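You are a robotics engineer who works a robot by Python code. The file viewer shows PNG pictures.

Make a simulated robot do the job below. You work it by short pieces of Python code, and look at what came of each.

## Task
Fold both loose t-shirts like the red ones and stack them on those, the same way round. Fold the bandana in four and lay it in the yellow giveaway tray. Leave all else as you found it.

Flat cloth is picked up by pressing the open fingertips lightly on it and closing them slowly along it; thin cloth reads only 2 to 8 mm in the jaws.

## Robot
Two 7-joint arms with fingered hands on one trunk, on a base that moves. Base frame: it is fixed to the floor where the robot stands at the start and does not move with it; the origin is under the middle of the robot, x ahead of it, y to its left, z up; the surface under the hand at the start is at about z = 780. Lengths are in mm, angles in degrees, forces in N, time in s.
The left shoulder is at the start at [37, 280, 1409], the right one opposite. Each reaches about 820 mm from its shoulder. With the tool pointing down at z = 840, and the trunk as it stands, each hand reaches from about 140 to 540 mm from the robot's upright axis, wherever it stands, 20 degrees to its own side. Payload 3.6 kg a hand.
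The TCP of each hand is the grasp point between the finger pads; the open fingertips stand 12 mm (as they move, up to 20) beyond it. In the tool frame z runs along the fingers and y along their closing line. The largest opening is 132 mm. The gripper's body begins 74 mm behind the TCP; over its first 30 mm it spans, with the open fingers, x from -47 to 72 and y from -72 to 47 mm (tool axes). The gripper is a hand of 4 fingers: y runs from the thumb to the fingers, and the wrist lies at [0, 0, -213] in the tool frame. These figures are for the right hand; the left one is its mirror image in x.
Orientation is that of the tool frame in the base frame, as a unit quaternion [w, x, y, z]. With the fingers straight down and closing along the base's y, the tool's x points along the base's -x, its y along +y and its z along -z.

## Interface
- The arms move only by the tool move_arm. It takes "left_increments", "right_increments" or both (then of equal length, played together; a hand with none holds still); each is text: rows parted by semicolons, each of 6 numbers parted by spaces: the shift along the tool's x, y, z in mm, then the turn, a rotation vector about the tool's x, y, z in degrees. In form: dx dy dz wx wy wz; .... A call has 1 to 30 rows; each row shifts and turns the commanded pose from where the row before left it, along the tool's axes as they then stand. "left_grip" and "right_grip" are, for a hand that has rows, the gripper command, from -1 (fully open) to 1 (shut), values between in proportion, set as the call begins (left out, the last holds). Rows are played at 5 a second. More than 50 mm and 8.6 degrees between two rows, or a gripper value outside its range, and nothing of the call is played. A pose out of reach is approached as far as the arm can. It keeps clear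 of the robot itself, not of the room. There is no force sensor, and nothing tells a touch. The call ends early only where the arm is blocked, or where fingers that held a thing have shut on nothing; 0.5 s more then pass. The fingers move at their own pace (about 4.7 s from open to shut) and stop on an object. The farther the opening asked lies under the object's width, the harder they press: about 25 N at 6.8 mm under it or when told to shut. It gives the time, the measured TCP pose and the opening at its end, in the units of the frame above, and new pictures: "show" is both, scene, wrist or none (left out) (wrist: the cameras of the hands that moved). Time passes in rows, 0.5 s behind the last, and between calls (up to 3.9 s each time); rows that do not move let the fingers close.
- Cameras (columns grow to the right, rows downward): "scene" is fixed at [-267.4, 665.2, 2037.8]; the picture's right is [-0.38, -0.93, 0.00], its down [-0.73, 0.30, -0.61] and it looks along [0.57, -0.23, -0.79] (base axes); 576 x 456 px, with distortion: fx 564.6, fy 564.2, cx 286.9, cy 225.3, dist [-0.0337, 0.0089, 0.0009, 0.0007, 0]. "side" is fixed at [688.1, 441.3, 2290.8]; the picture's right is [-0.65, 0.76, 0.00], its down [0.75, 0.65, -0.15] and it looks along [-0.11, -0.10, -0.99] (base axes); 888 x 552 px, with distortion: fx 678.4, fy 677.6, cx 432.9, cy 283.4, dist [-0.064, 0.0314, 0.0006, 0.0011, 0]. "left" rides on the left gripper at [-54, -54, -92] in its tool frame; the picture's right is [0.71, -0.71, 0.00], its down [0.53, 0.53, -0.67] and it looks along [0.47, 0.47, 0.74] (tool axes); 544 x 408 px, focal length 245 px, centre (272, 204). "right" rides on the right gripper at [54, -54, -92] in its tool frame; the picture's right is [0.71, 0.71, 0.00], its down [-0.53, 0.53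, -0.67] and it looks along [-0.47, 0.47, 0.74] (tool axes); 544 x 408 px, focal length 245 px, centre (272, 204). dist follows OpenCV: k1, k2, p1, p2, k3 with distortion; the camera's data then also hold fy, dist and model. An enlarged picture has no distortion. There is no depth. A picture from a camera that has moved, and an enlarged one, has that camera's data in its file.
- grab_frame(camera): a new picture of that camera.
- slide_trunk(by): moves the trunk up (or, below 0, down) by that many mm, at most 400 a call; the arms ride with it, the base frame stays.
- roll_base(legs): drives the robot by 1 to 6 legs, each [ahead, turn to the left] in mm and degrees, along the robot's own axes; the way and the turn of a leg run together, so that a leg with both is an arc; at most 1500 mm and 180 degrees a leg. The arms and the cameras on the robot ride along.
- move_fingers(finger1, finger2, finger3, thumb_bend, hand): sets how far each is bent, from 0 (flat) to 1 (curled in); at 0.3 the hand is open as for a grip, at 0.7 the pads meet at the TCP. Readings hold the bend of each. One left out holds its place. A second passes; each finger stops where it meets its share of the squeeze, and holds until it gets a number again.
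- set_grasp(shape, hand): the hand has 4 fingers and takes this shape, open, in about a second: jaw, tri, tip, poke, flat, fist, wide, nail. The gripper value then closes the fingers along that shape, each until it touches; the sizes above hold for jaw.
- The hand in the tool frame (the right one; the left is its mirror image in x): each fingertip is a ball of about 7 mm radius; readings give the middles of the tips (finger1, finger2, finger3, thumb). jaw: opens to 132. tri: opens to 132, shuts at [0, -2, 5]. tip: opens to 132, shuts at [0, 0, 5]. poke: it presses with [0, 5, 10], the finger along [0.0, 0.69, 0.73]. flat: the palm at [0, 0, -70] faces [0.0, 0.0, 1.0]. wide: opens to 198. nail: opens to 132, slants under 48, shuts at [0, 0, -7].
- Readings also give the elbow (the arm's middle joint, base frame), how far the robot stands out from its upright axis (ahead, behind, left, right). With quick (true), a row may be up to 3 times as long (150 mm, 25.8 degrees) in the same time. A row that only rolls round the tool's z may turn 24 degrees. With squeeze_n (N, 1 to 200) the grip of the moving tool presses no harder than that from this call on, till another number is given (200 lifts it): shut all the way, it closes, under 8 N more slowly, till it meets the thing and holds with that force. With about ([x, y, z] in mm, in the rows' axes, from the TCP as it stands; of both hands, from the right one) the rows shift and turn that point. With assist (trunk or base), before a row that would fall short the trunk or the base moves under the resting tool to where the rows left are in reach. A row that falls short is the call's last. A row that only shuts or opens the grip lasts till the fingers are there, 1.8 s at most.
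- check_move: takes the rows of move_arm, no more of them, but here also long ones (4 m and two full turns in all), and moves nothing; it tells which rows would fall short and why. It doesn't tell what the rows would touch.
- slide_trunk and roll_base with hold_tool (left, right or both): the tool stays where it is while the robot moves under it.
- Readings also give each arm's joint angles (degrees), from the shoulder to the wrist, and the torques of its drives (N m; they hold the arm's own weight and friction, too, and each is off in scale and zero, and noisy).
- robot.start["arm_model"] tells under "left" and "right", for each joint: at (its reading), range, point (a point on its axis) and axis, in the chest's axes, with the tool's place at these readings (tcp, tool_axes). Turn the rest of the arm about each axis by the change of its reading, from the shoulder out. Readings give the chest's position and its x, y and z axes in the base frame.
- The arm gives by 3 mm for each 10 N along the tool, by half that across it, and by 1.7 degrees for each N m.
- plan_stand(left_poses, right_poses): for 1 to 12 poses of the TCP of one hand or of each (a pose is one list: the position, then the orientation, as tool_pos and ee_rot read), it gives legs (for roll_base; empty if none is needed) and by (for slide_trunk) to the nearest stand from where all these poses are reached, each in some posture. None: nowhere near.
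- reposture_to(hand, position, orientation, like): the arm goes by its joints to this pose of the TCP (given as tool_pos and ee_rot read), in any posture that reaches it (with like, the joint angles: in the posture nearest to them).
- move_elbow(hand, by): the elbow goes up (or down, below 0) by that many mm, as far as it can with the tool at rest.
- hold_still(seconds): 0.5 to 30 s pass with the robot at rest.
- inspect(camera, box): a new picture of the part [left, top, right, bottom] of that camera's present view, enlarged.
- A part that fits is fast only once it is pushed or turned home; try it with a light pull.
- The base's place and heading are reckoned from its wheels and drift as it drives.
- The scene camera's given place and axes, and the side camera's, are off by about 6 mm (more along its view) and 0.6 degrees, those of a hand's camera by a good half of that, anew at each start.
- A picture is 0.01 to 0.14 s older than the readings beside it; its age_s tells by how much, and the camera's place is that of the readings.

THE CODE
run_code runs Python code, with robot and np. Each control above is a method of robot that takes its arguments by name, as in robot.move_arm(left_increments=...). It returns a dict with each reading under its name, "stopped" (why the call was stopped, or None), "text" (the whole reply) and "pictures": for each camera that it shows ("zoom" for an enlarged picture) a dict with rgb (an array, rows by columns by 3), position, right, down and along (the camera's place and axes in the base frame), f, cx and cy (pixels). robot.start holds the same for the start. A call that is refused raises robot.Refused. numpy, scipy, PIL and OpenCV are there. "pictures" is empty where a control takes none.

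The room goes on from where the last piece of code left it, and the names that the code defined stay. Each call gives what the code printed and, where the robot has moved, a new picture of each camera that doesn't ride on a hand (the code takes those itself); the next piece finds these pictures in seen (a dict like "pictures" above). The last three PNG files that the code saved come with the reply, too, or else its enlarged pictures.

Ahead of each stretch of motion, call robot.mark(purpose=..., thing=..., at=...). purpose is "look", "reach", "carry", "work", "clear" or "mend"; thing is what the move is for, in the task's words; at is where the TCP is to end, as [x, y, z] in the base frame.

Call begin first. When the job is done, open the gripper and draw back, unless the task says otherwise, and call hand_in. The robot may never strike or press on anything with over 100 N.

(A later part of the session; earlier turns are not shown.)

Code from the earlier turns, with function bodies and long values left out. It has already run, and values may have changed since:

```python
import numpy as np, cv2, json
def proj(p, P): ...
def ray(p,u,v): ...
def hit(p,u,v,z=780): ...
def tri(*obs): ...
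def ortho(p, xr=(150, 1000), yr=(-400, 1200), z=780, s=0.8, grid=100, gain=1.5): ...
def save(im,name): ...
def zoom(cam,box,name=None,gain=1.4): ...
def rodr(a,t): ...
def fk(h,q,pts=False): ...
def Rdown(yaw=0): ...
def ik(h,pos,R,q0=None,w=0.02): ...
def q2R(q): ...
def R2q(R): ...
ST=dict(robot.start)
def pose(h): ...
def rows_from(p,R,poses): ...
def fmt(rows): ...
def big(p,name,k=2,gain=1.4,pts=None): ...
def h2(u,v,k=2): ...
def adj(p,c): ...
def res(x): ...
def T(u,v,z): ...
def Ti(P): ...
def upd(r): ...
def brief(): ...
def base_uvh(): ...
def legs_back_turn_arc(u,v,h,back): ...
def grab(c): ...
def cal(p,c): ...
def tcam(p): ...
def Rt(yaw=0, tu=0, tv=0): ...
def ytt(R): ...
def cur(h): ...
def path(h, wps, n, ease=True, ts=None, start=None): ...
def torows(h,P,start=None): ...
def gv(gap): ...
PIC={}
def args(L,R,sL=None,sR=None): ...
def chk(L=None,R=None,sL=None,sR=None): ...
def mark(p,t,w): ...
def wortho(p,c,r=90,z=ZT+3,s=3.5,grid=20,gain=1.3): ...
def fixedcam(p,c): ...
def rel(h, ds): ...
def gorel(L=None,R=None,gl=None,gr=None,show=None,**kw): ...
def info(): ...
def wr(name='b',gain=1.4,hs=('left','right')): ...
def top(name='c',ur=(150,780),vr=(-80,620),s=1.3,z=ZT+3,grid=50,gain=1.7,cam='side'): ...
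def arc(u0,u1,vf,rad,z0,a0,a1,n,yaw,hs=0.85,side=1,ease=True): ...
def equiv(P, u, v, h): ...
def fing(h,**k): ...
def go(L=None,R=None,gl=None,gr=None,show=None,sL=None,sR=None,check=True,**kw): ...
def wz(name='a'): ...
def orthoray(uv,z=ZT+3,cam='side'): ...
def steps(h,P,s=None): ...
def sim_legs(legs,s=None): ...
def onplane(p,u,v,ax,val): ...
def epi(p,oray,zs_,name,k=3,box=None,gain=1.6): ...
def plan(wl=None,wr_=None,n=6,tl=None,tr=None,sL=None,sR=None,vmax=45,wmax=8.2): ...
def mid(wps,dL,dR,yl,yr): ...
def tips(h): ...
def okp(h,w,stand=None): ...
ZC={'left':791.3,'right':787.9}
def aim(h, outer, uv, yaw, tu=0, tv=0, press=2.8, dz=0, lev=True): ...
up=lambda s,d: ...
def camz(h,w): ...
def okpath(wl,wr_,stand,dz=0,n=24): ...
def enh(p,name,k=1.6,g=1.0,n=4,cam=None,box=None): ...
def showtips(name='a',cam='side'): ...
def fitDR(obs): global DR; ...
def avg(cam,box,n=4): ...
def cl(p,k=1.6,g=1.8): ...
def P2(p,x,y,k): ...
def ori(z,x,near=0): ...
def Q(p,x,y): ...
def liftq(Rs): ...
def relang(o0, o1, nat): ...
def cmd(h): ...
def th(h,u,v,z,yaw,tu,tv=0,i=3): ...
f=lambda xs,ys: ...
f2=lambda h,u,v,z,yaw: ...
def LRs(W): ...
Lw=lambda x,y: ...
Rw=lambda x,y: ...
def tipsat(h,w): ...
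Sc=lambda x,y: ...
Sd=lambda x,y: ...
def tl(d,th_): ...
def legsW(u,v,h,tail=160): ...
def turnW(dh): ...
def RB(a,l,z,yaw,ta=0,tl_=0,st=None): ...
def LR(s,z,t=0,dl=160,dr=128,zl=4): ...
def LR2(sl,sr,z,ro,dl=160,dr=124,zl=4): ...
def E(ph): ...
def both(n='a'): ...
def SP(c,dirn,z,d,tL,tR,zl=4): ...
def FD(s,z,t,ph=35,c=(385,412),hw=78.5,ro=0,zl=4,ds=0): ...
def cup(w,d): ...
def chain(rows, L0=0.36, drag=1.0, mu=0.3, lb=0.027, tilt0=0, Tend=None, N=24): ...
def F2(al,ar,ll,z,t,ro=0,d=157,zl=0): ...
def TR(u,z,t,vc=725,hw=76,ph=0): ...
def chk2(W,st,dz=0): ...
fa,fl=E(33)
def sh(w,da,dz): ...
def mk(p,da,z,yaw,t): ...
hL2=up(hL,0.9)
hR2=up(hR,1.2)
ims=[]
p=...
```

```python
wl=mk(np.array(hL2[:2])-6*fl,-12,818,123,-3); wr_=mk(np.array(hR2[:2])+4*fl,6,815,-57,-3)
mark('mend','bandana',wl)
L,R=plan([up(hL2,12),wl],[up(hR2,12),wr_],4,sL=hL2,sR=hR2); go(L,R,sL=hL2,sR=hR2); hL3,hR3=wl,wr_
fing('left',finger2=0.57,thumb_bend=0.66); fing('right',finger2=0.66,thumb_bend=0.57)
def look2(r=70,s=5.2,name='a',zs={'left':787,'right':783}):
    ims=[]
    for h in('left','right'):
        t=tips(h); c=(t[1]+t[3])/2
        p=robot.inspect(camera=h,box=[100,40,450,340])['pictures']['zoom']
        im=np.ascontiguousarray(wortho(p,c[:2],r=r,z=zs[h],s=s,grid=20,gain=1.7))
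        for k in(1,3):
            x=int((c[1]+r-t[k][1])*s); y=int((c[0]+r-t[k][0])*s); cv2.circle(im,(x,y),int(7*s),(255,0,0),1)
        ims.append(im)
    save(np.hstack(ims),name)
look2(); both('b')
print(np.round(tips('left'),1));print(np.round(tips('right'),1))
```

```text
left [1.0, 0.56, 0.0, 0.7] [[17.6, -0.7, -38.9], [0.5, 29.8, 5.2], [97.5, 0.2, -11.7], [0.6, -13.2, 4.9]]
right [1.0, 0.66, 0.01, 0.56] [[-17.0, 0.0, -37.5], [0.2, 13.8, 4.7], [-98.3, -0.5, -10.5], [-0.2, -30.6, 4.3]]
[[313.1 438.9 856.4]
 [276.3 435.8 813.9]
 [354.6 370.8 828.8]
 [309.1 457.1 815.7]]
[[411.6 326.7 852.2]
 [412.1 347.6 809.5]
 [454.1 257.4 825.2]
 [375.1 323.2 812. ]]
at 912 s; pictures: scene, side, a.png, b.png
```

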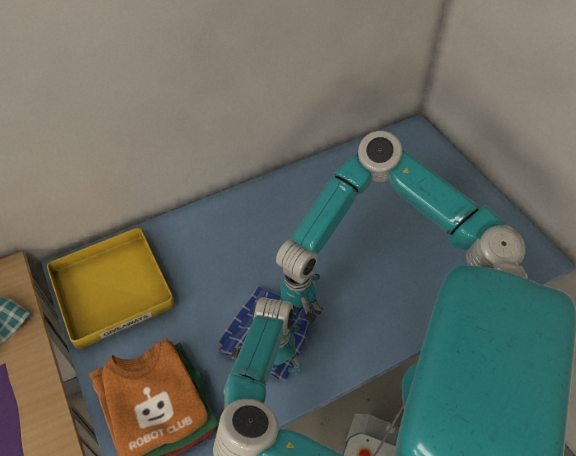

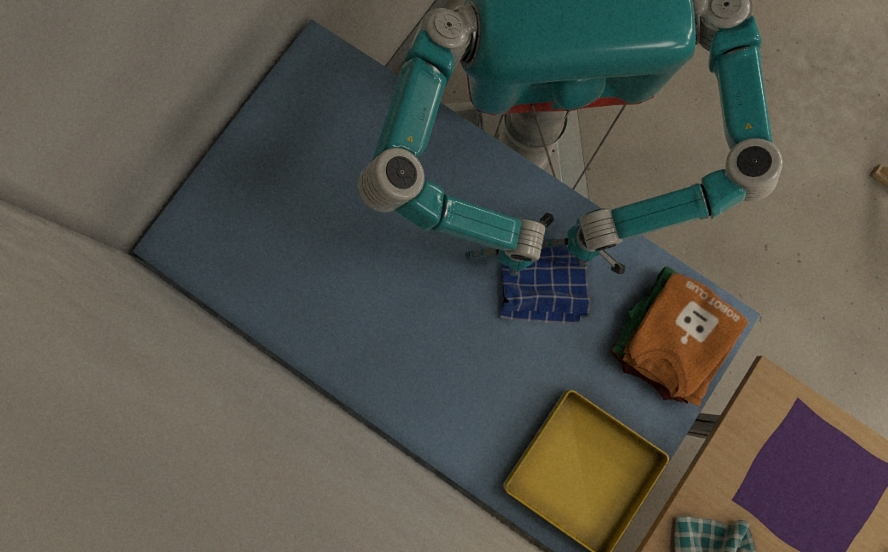

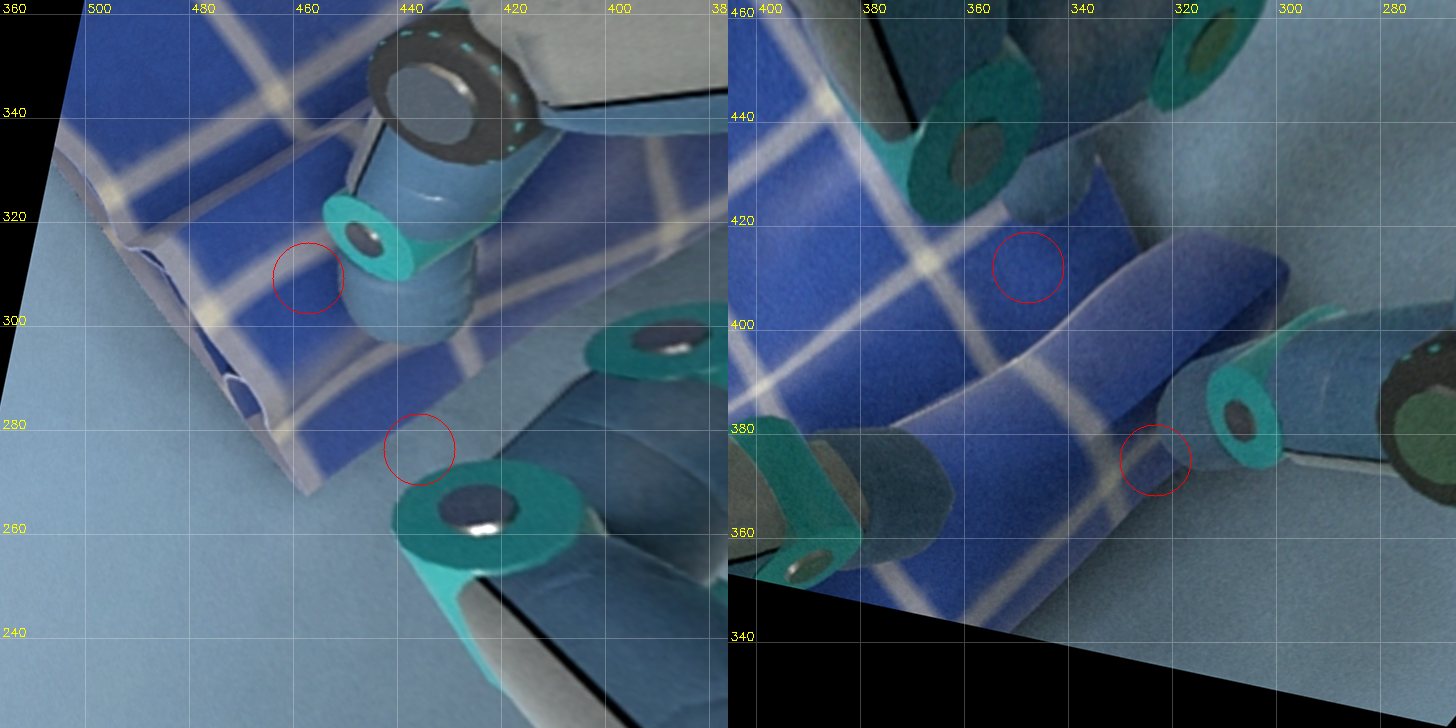

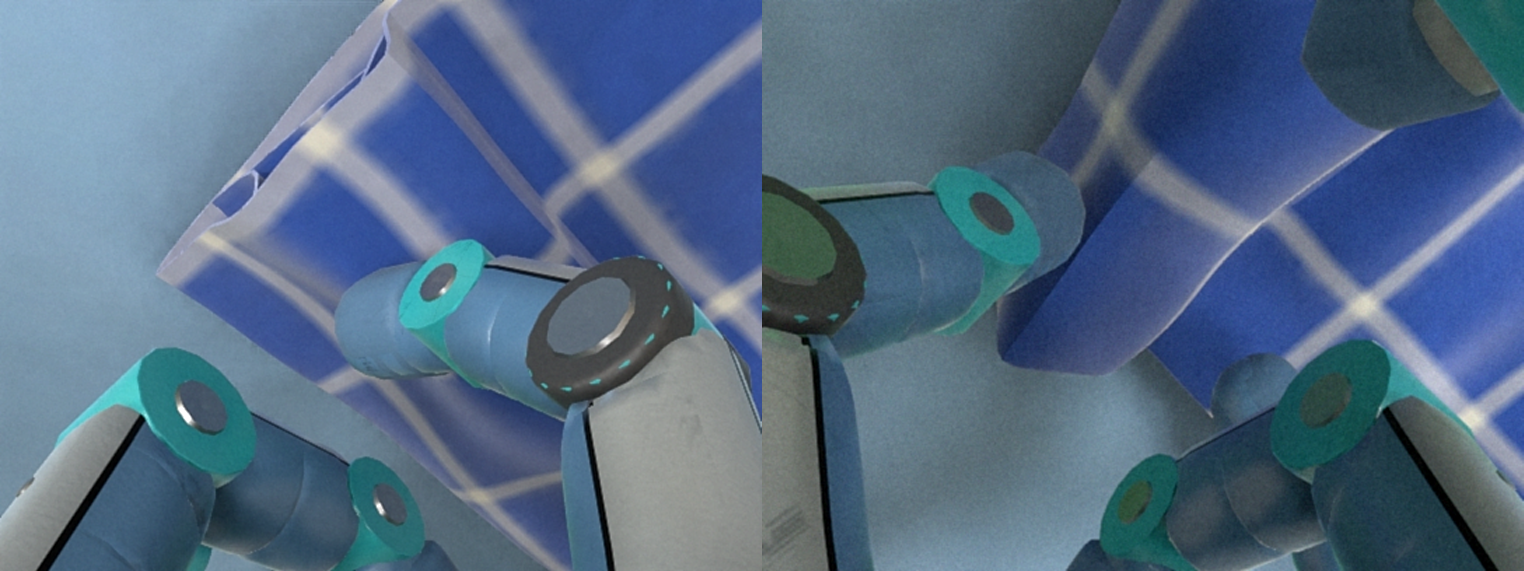

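```python
print(np.round(cur('left'),2),np.round(hL3,2)); print(np.round(cur('right'),2),np.round(hR3,2))
print([k for k in ST.keys()])
```

```text
[301.24 452.47 817.7  122.92  -2.46  -1.19] [301.85 452.56 818.   123.    -2.52  -1.63]
[400.84 340.04 814.8  -57.23  -2.33  -1.4 ] [400.87 339.61 815.   -57.    -2.52  -1.63]
['stopped', 'text', 'time', 'left_tool_pos', 'left_ee_rot', 'left_finger_gap', 'left_shape', 'left_bend', 'left_fingertips', 'left_joint angles', 'left_joint torques', 'left_elbow', 'right_tool_pos', 'right_ee_rot', 'right_finger_gap', 'right_shape', 'right_bend', 'right_fingertips', 'right_joint angles', 'right_joint torques', 'right_elbow', 'trunk travel left (down, up)', 'robot x, y, heading', 'stands out', 'chest position', 'chest axes', 'pictures', 'arm_model', 'cut short', "left joints allow a turn about the tool's z of", "right joints allow a turn about the tool's z of", 'stopped in row 7 (left hand)', 'every row is in reach', 'left fingertips at the last pose, as now bent (base frame)', 'right fingertips at the last pose, as now bent (base frame)', 'stopped in leg 3']
at 912 s; pictures: none, as the robot has not moved
```

```python
print(ST['left_bend'],ST['left_fingertips']); print(ST['right_bend'],ST['right_fingertips']); print(ST['text'])
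```

```text
[1.0, 0.56, 0.0, 0.69] [[17.6, -0.7, -38.9], [0.5, 29.8, 5.2], [97.5, 0.2, -11.7], [0.4, -9.2, 1.6]]
[1.0, 0.66, 0.01, 0.56] [[-17.0, 0.0, -37.5], [0.2, 13.8, 4.7], [-98.3, -0.5, -10.5], [-0.2, -30.6, 4.3]]
time: 911.9
left_tool_pos: [256.6, 479.2, 817.7]
left_ee_rot: [0.02, 0.9, -0.435, -0.013]
left_finger_gap: 30.2
left_shape: fingers
left_bend: [1.0, 0.56, 0.0, 0.69]
left_fingertips: [[17.6, -0.7, -38.9], [0.5, 29.8, 5.2], [97.5, 0.2, -11.7], [0.4, -9.2, 1.6]]
left_joint angles: [99.8, 23.6, -93.3, 88.1, 101.3, -71.5, -104.2]
left_joint torques: [9.51, 5.98, 3.66, 0.45, 0.11, -0.14, -0.1]
left_elbow: [32.1, 629.9, 1123.7]
right_tool_pos: [366.5, 376.8, 814.8]
right_ee_rot: [-0.011, 0.436, 0.899, -0.021]
right_finger_gap: 41.1
right_shape: fingers
right_bend: [1.0, 0.66, 0.01, 0.56]
right_fingertips: [[-17.0, 0.0, -37.5], [0.2, 13.8, 4.7], [-98.3, -0.5, -10.5], [-0.2, -30.6, 4.3]]
right_joint angles: [99.8, 47.5, -102.2, 105.1, 100.9, -64.0, 77.6]
right_joint torques: [13.58, 2.85, 5.2, -0.8, 0.12, -0.02, 0.03]
right_elbow: [466.9, 137.8, 1153.9]
trunk travel left (down, up): [-349.0, 327.0]
robot x, y, heading: [-49.8, 184.5, 43.9]
stands out: [510.0, 260.0, 350.0, 460.0]
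chest position: [-37.8, 194.8, 1070.9]
chest axes: [[0.7205, 0.6905, -0.0646], [-0.6919, 0.722, 0.0], [0.0467, 0.0447, 0.9979]]
at 912 s; pictures: none, as the robot has not moved
```

```python
fing('left',thumb_bend=0.645); fing('right',thumb_bend=0.585)
print(ST['left_bend'],ST['left_fingertips'])
print(np.round(tips('left'),1));print(np.round(tips('right'),1))
```

```text
left [1.0, 0.56, 0.0, 0.65] [[17.6, -0.7, -38.9], [0.5, 29.8, 5.2], [97.5, 0.2, -11.7], [-0.4, -13.4, 2.0]]
right [1.0, 0.66, 0.01, 0.59] [[-17.0, 0.0, -37.5], [0.2, 13.8, 4.7], [-98.3, -0.5, -10.5], [0.6, -25.5, 5.6]]
[1.0, 0.56, 0.0, 0.65] [[17.6, -0.7, -38.9], [0.5, 29.8, 5.2], [97.5, 0.2, -11.7], [0.7, -13.4, 3.0]]
[[313.1 438.9 856.4]
 [276.3 435.8 813.9]
 [354.6 370.8 828.8]
 [312.7 459.1 814.1]]
[[411.5 326.7 852.3]
 [412.1 347.5 809.5]
 [454.  257.4 825.3]
 [378.9 326.6 810.4]]
at 914 s; pictures: scene, side
```

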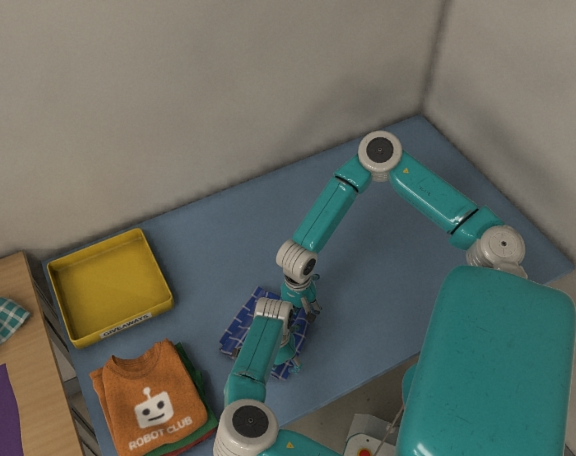

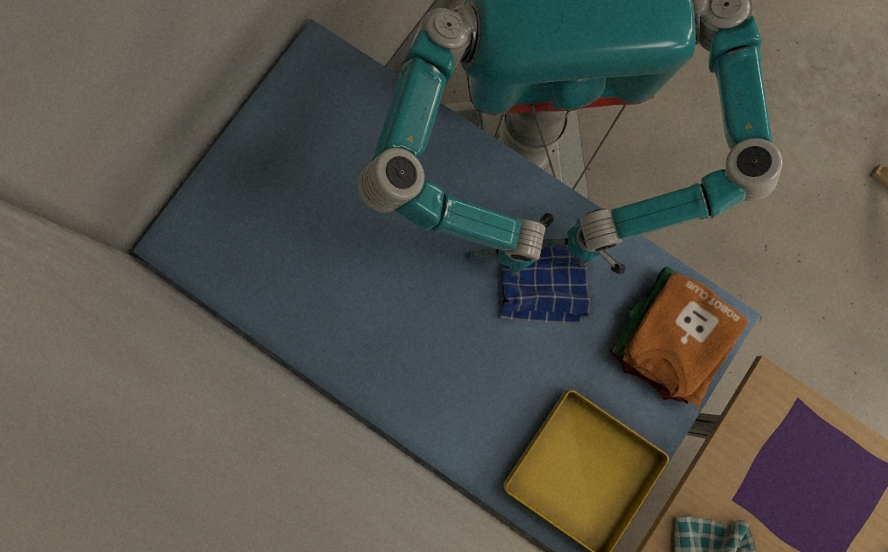

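```python
wl=sh(hL3,0.5,791.5-813.9); wr_=sh(hR3,-14.5,786.6-809.9)
mark('reach','bandana',wl)
L,R=plan([up(wl,8),wl],[up(wr_,10),wr_],5,tl=[.55,1],tr=[.55,1],sL=hL3,sR=hR3); go(L,R,sL=hL3,sR=hR3); hL4,hR4=wl,wr_
for h,w in(('left',wl),('right',wr_)):
    print(h,np.round(cur(h),1),np.round(w,1),ST[h+'_fingertips']); print(np.round(tips(h)[[1,3]],1))
look2(r=55,s=6.5); both('b')
```

```text
left [302.8 452.7 795.8 122.9  -2.4  -1.2] [302.3 452.8 795.6 123.   -2.5  -1.6] [[17.6, -0.7, -38.9], [0.5, 29.8, 5.2], [97.5, 0.2, -11.7], [0.7, -13.4, 3.0]]
[[277.8 436.  792. ]
 [314.3 459.4 792.2]]
right [389.2 332.4 792.5 -57.2  -2.2  -1.4] [388.7 331.7 791.7 -57.   -2.5  -1.6] [[-17.0, 0.0, -37.5], [0.7, 12.7, 4.0], [-98.3, -0.5, -10.5], [0.6, -25.5, 5.6]]
[[399.3 339.8 787.9]
 [367.2 319.  788. ]]
at 915 s; pictures: scene, side, a.png, b.png
```

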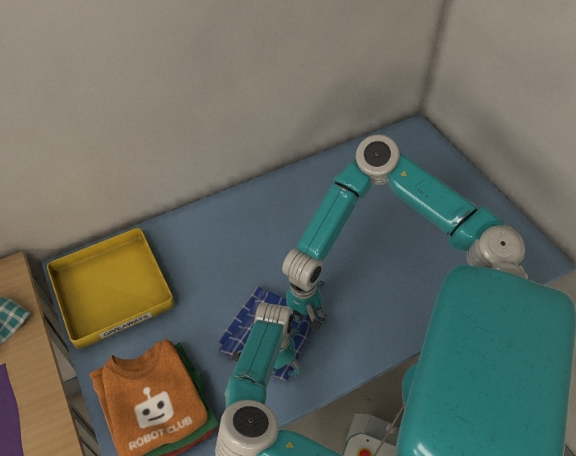

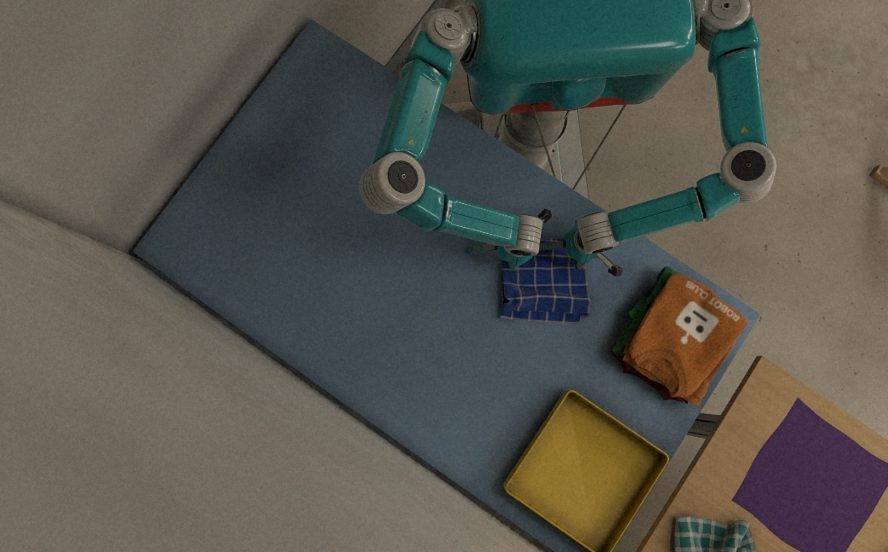

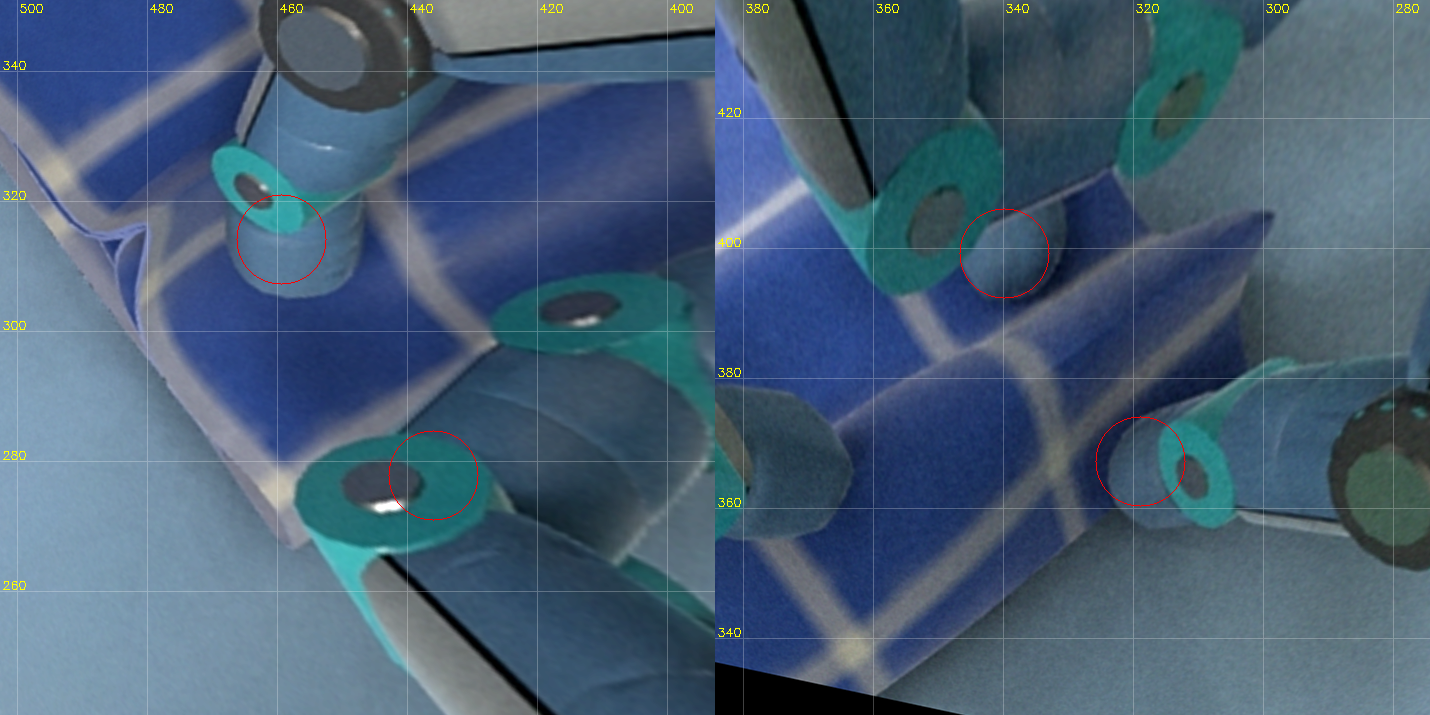

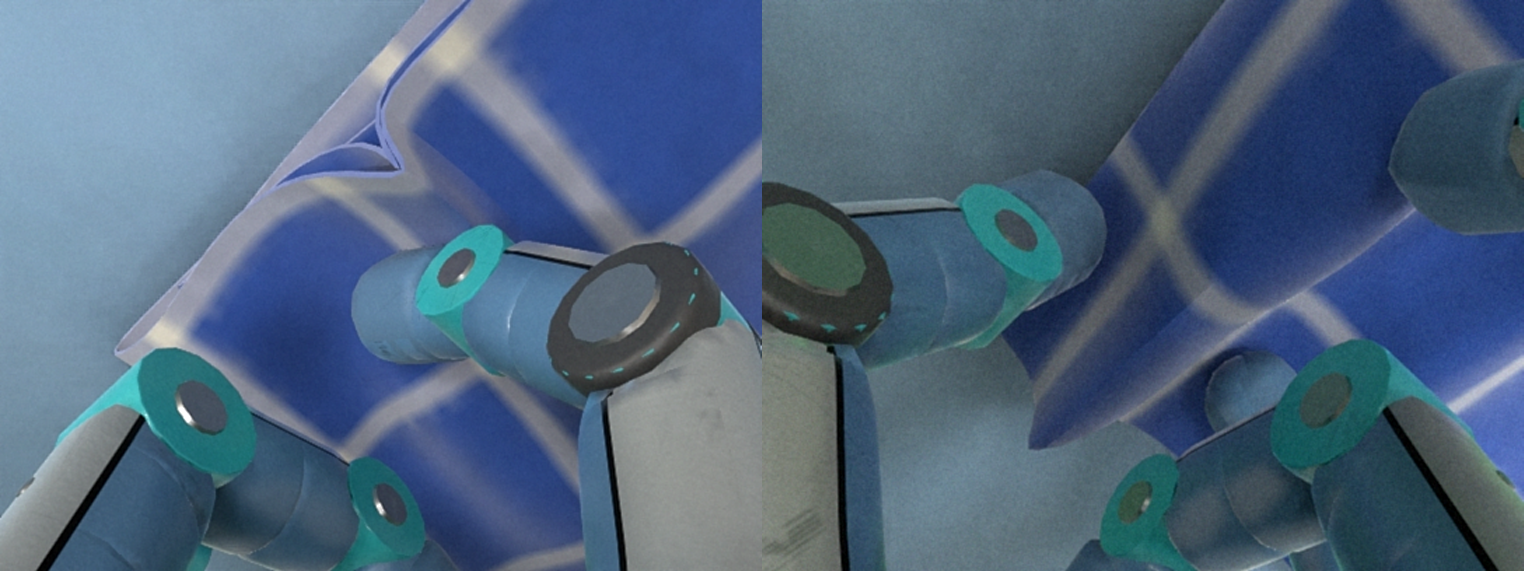

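```python
mark('work','bandana',up(hL4,-1.3))
fing('right',thumb_bend=0.52)
wl=up(hL4,-1.5); wr_=up(hR4,-0.8)
L,R=plan([wl],[wr_],1,sL=hL4,sR=hR4); go(L,R,sL=hL4,sR=hR4); hL4,hR4=wl,wr_
def stat():
    for h,w in(('left',hL4),('right',hR4)):
        print(h,np.round(cur(h),1),np.round(w,1),ST[h+'_fingertips'][1],ST[h+'_fingertips'][3],ST[h+'_finger_gap']); print(np.round(tips(h)[[1,3]],1))
stat(); look2(r=55,s=6.5); both('b')
```

```text
right [1.0, 0.67, 0.01, 0.53] [[-17.0, 0.0, -37.5], [0.0, 11.8, 4.1], [-98.3, -0.5, -10.5], [0.0, -35.9, 6.5]]
left [302.2 452.5 795.5 122.9  -2.4  -1.2] [302.3 452.8 794.1 123.   -2.5  -1.6] [0.5, 29.8, 5.2] [0.7, -13.4, 3.0] 31.5
[[277.3 435.8 791.7]
 [313.7 459.1 791.9]]
right [388.9 332.6 792.2 -57.3  -2.3  -1.3] [388.7 331.7 790.9 -57.   -2.5  -1.6] [0.0, 11.8, 4.1] [0.0, -35.9, 6.5] 45.0
[[398.6 338.9 787.6]
 [358.4 313.1 787.3]]
at 917 s; pictures: scene, side, a.png, b.png
```

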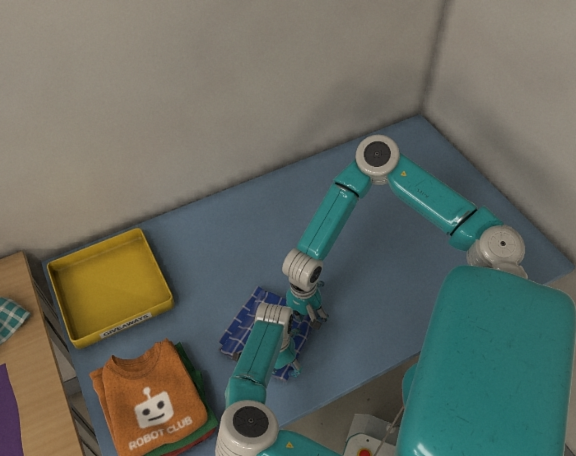

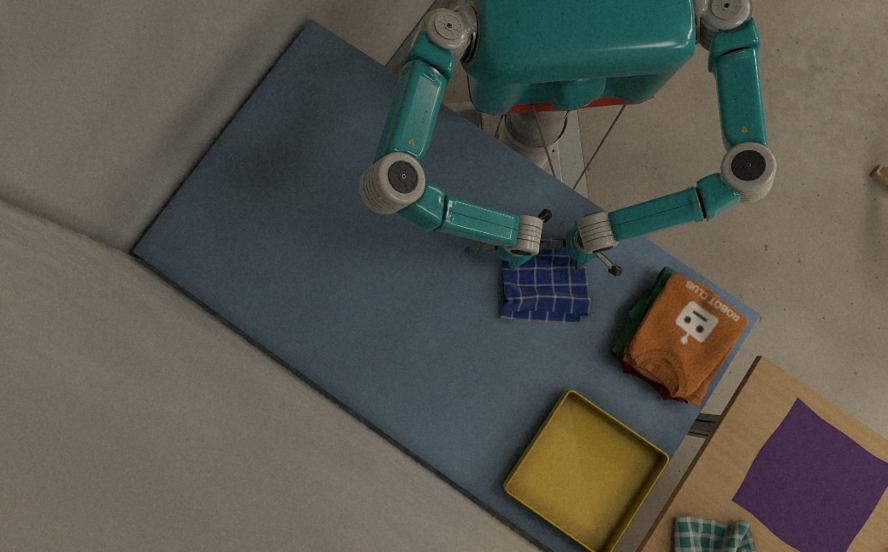

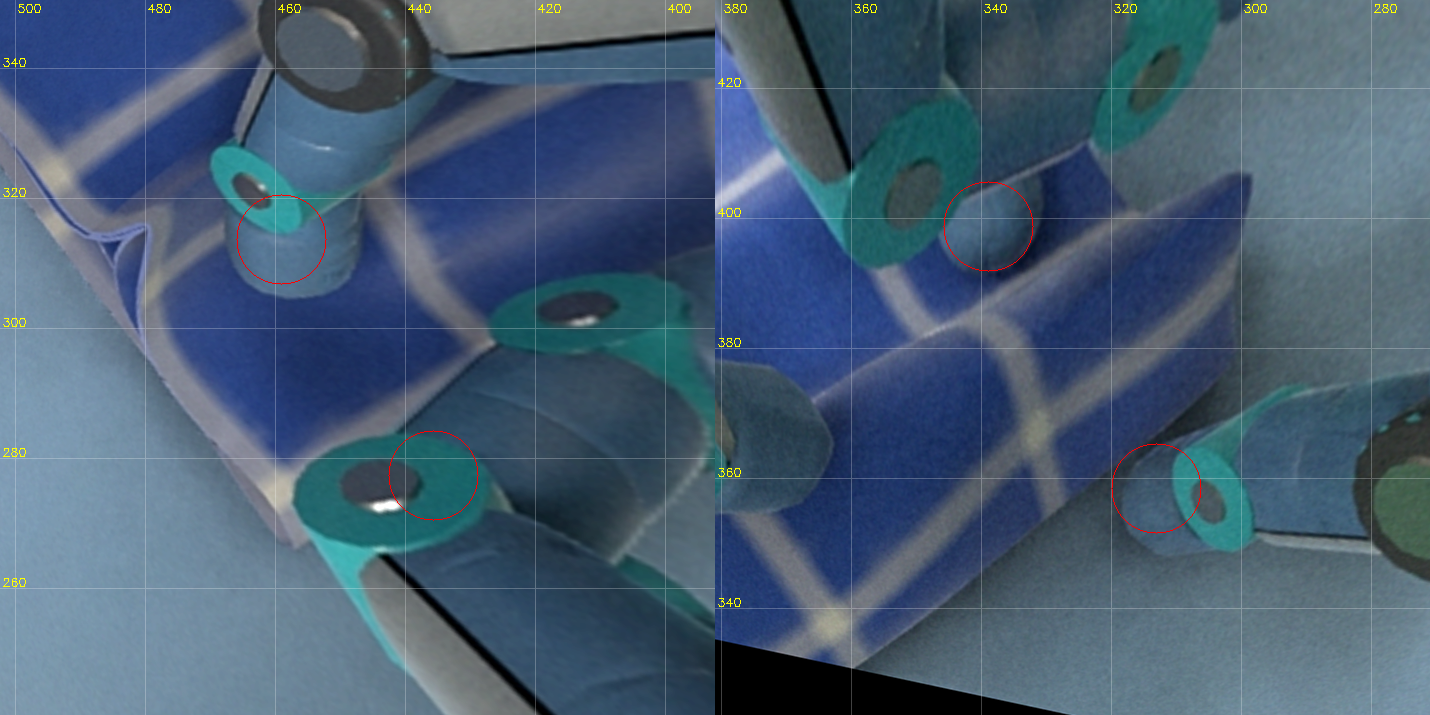

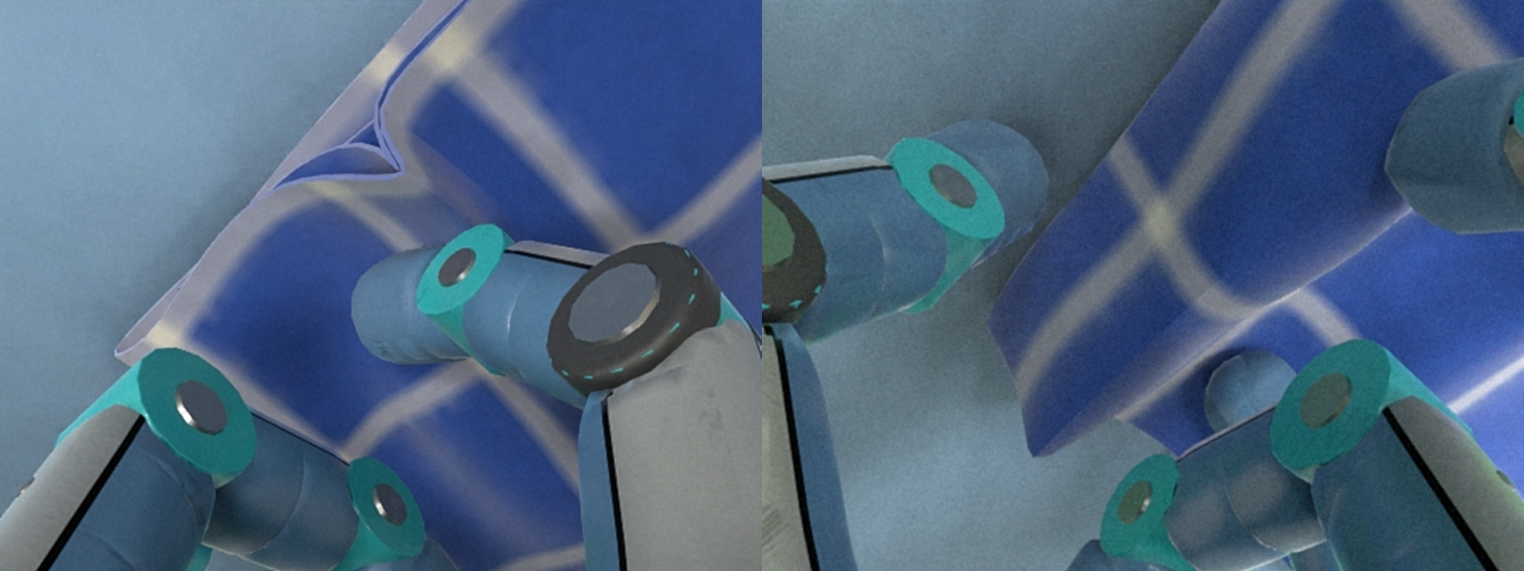

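```python
fing('left',finger2=0.635); fing('right',thumb_bend=0.62)
stat(); both('b')
```

```text
left [1.0, 0.64, 0.0, 0.65] [[17.6, -0.7, -38.9], [0.3, 17.0, 4.6], [97.5, 0.2, -11.7], [0.2, -12.9, 2.0]]
right [1.0, 0.67, 0.01, 0.63] [[-17.0, 0.0, -37.5], [0.0, 11.8, 4.1], [-98.3, -0.5, -10.5], [0.0, -18.2, 4.0]]
left [302.1 452.  794.8 122.9  -2.4  -1.2] [302.3 452.8 794.1 123.   -2.5  -1.6] [0.0, 18.2, 5.9] [0.2, -12.9, 2.0] 31.0
[[286.6 442.  789.8]
 [312.9 458.8 792.2]]
right [389.2 332.5 792.1 -57.3  -2.3  -1.3] [388.7 331.7 790.9 -57.   -2.5  -1.6] [0.0, 11.8, 4.1] [0.0, -18.2, 4.0] 34.7
[[398.9 338.8 787.5]
 [373.7 322.6 788.9]]
at 919 s; pictures: scene, side, b.png
```

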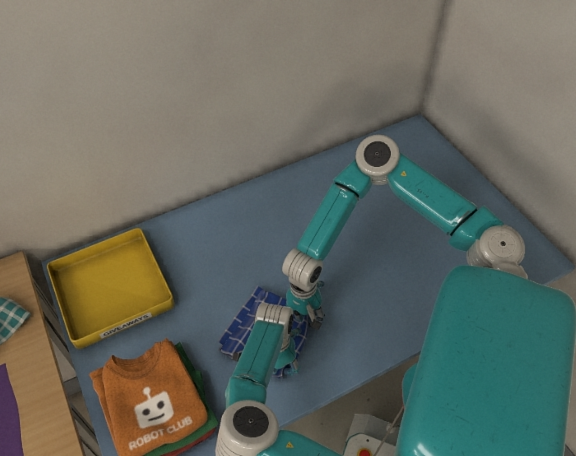

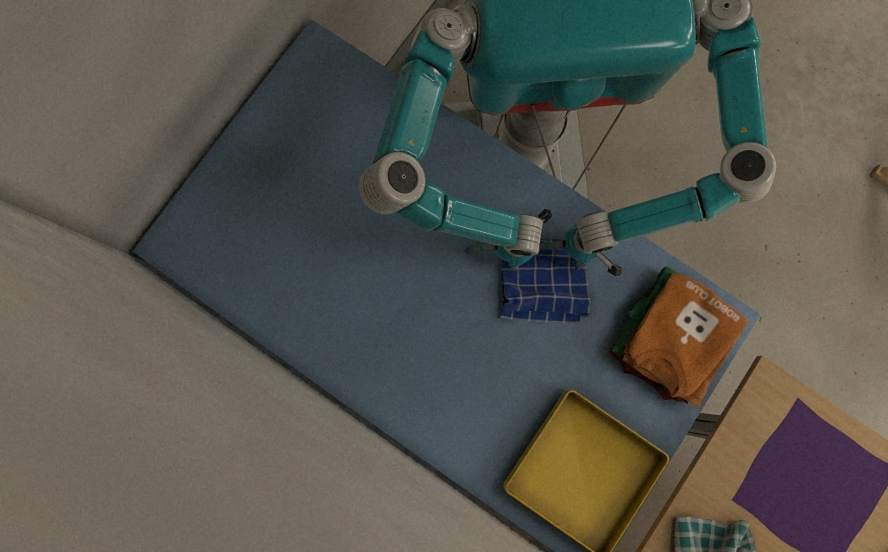

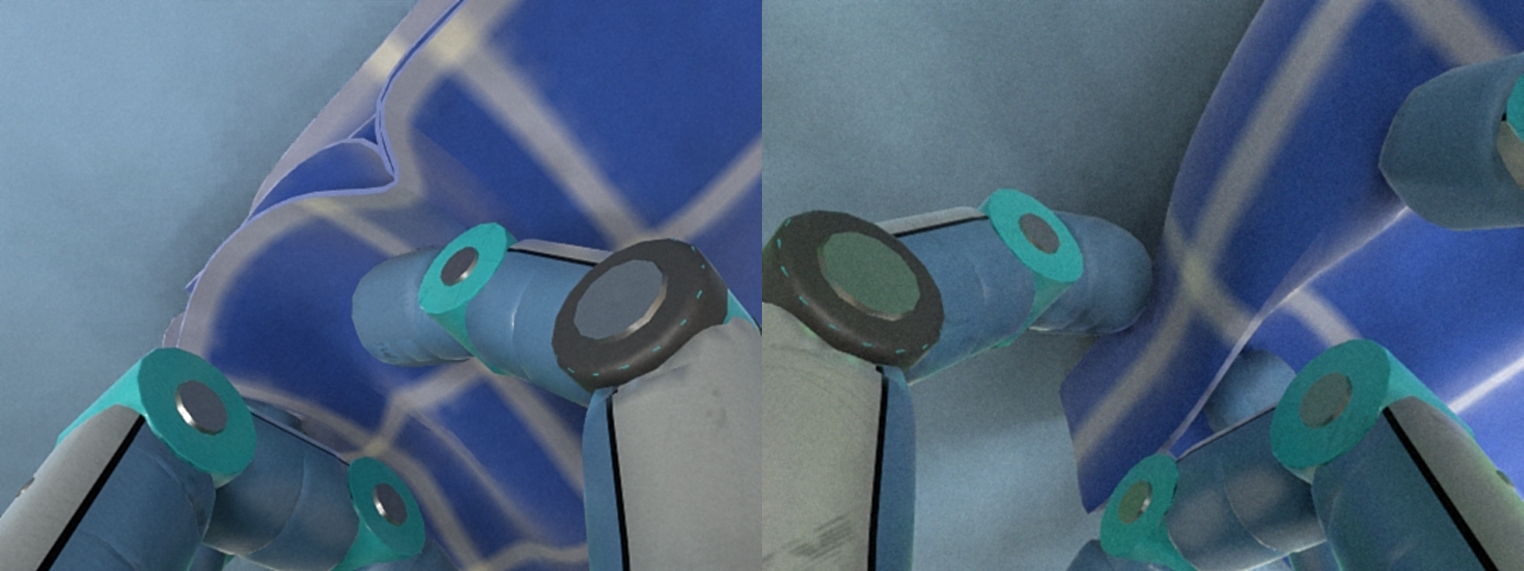

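```python
wl=mk(hL4,0,hL4[2]-1.0,123,-5.5); wr_=up(hR4,-0.2)
L,R=plan([wl],[wr_],1,sL=hL4,sR=hR4); go(L,R,sL=hL4,sR=hR4); hL4,hR4=wl,wr_
fing('left',finger2=0.70); fing('right',thumb_bend=0.69)
stat(); both('b')
```

```text
left [1.0, 0.7, 0.0, 0.65] [[17.6, -0.7, -38.9], [0.9, 5.5, 6.3], [97.5, 0.2, -11.7], [0.2, -12.9, 2.0]]
right [1.0, 0.67, 0.01, 0.7] [[-17.0, 0.0, -37.5], [0.0, 11.8, 4.1], [-98.3, -0.5, -10.5], [0.2, -6.6, 3.4]]
left [301.9 451.5 795.4 122.9  -4.4  -3. ] [302.3 452.8 793.1 123.   -4.6  -3. ] [-0.2, 5.6, 5.4] [-0.6, -11.4, 2.1] 30.7
[[296.7 448.4 790.5]
 [311.  458.1 792.3]]
right [388.8 332.1 792.  -57.2  -2.1  -1.3] [388.7 331.7 790.7 -57.   -2.5  -1.6] [0.0, 11.8, 4.1] [0.2, -6.6, 3.4] 31.5
[[398.6 338.4 787.4]
 [383.1 328.7 788.9]]
at 923 s; pictures: scene, side, b.png
```

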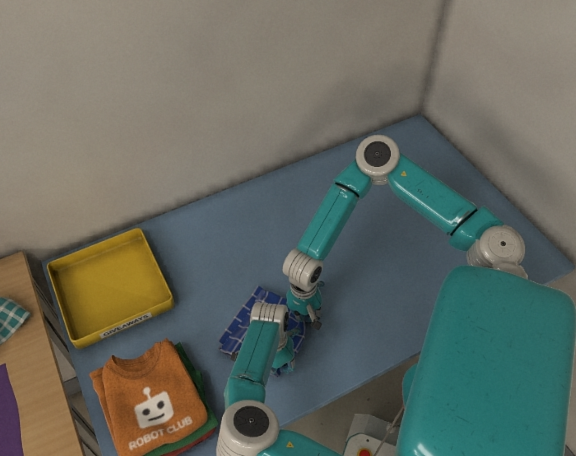

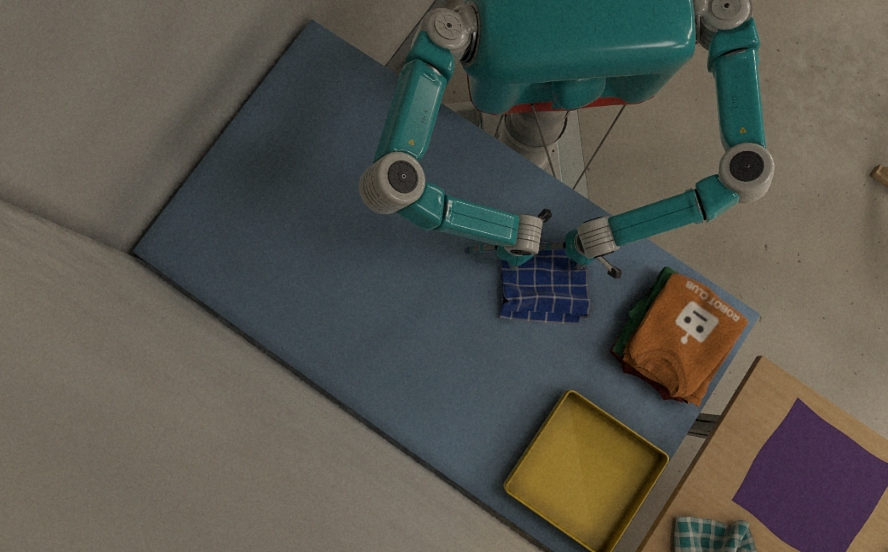

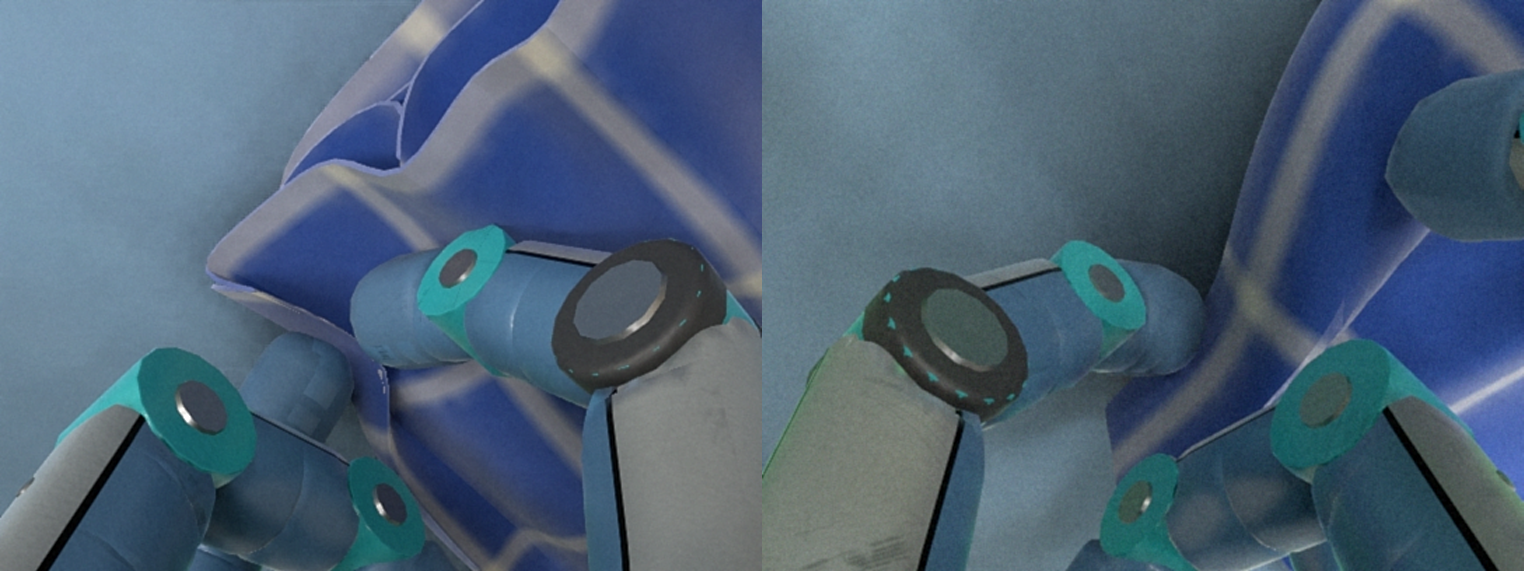

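```python
fing('left',finger2=0.75,thumb_bend=0.725); fing('right',finger2=0.735,thumb_bend=0.745)
stat(); both('a')
wl=mk(hL4,8,hL4[2]+50,123,0); wr_=mk(hR4,8,hR4[2]+50,-57,0)
mark('carry','bandana',wl)
L,R=plan([wl],[wr_],5,sL=hL4,sR=hR4); go(L,R,sL=hL4,sR=hR4,show='wrist'); hL4,hR4=wl,wr_
stat(); both('b'); wr('c')
```

```text
left [1.0, 0.7, 0.0, 0.7] [[17.6, -0.7, -38.9], [0.6, 7.7, 3.6], [97.5, 0.2, -11.7], [1.0, -4.5, 3.3]]
right [1.0, 0.68, 0.01, 0.7] [[-17.0, 0.0, -37.5], [-0.3, 9.2, 5.3], [-98.3, -0.5, -10.5], [0.3, -5.7, 3.6]]
left [302.2 451.7 795.  122.9  -4.4  -3. ] [302.3 452.8 793.1 123.   -4.6  -3. ] [0.6, 7.7, 3.6] [1.0, -4.5, 3.3] 29.9
[[295.8 446.8 792.1]
 [306.2 453.1 791.3]]
right [388.7 332.2 792.9 -57.2  -2.1  -1.3] [388.7 331.7 790.7 -57.   -2.5  -1.6] [-0.3, 9.2, 5.3] [0.3, -5.7, 3.6] 31.7
[[396.4 336.8 787.2]
 [383.7 329.2 789.5]]
left [308.5 457.3 842.8 122.9   0.    0.3] [309.  457.2 843.1 123.    0.    0. ] [0.6, 7.7, 3.6] [1.0, -4.5, 3.3] 29.9
[[302.4 452.6 839.2]
 [312.9 458.9 839.5]]
right [395.1 336.2 840.5 -57.3  -0.2   0.4] [395.4 336.1 840.7 -57.    0.    0. ] [0.1, 11.2, 6.6] [0.0, -4.9, 4.4] 31.2
[[404.5 342.3 833.9]
 [391.  333.5 836.1]]
at 928 s; pictures: scene, side, a.png, b.png, c.png
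```

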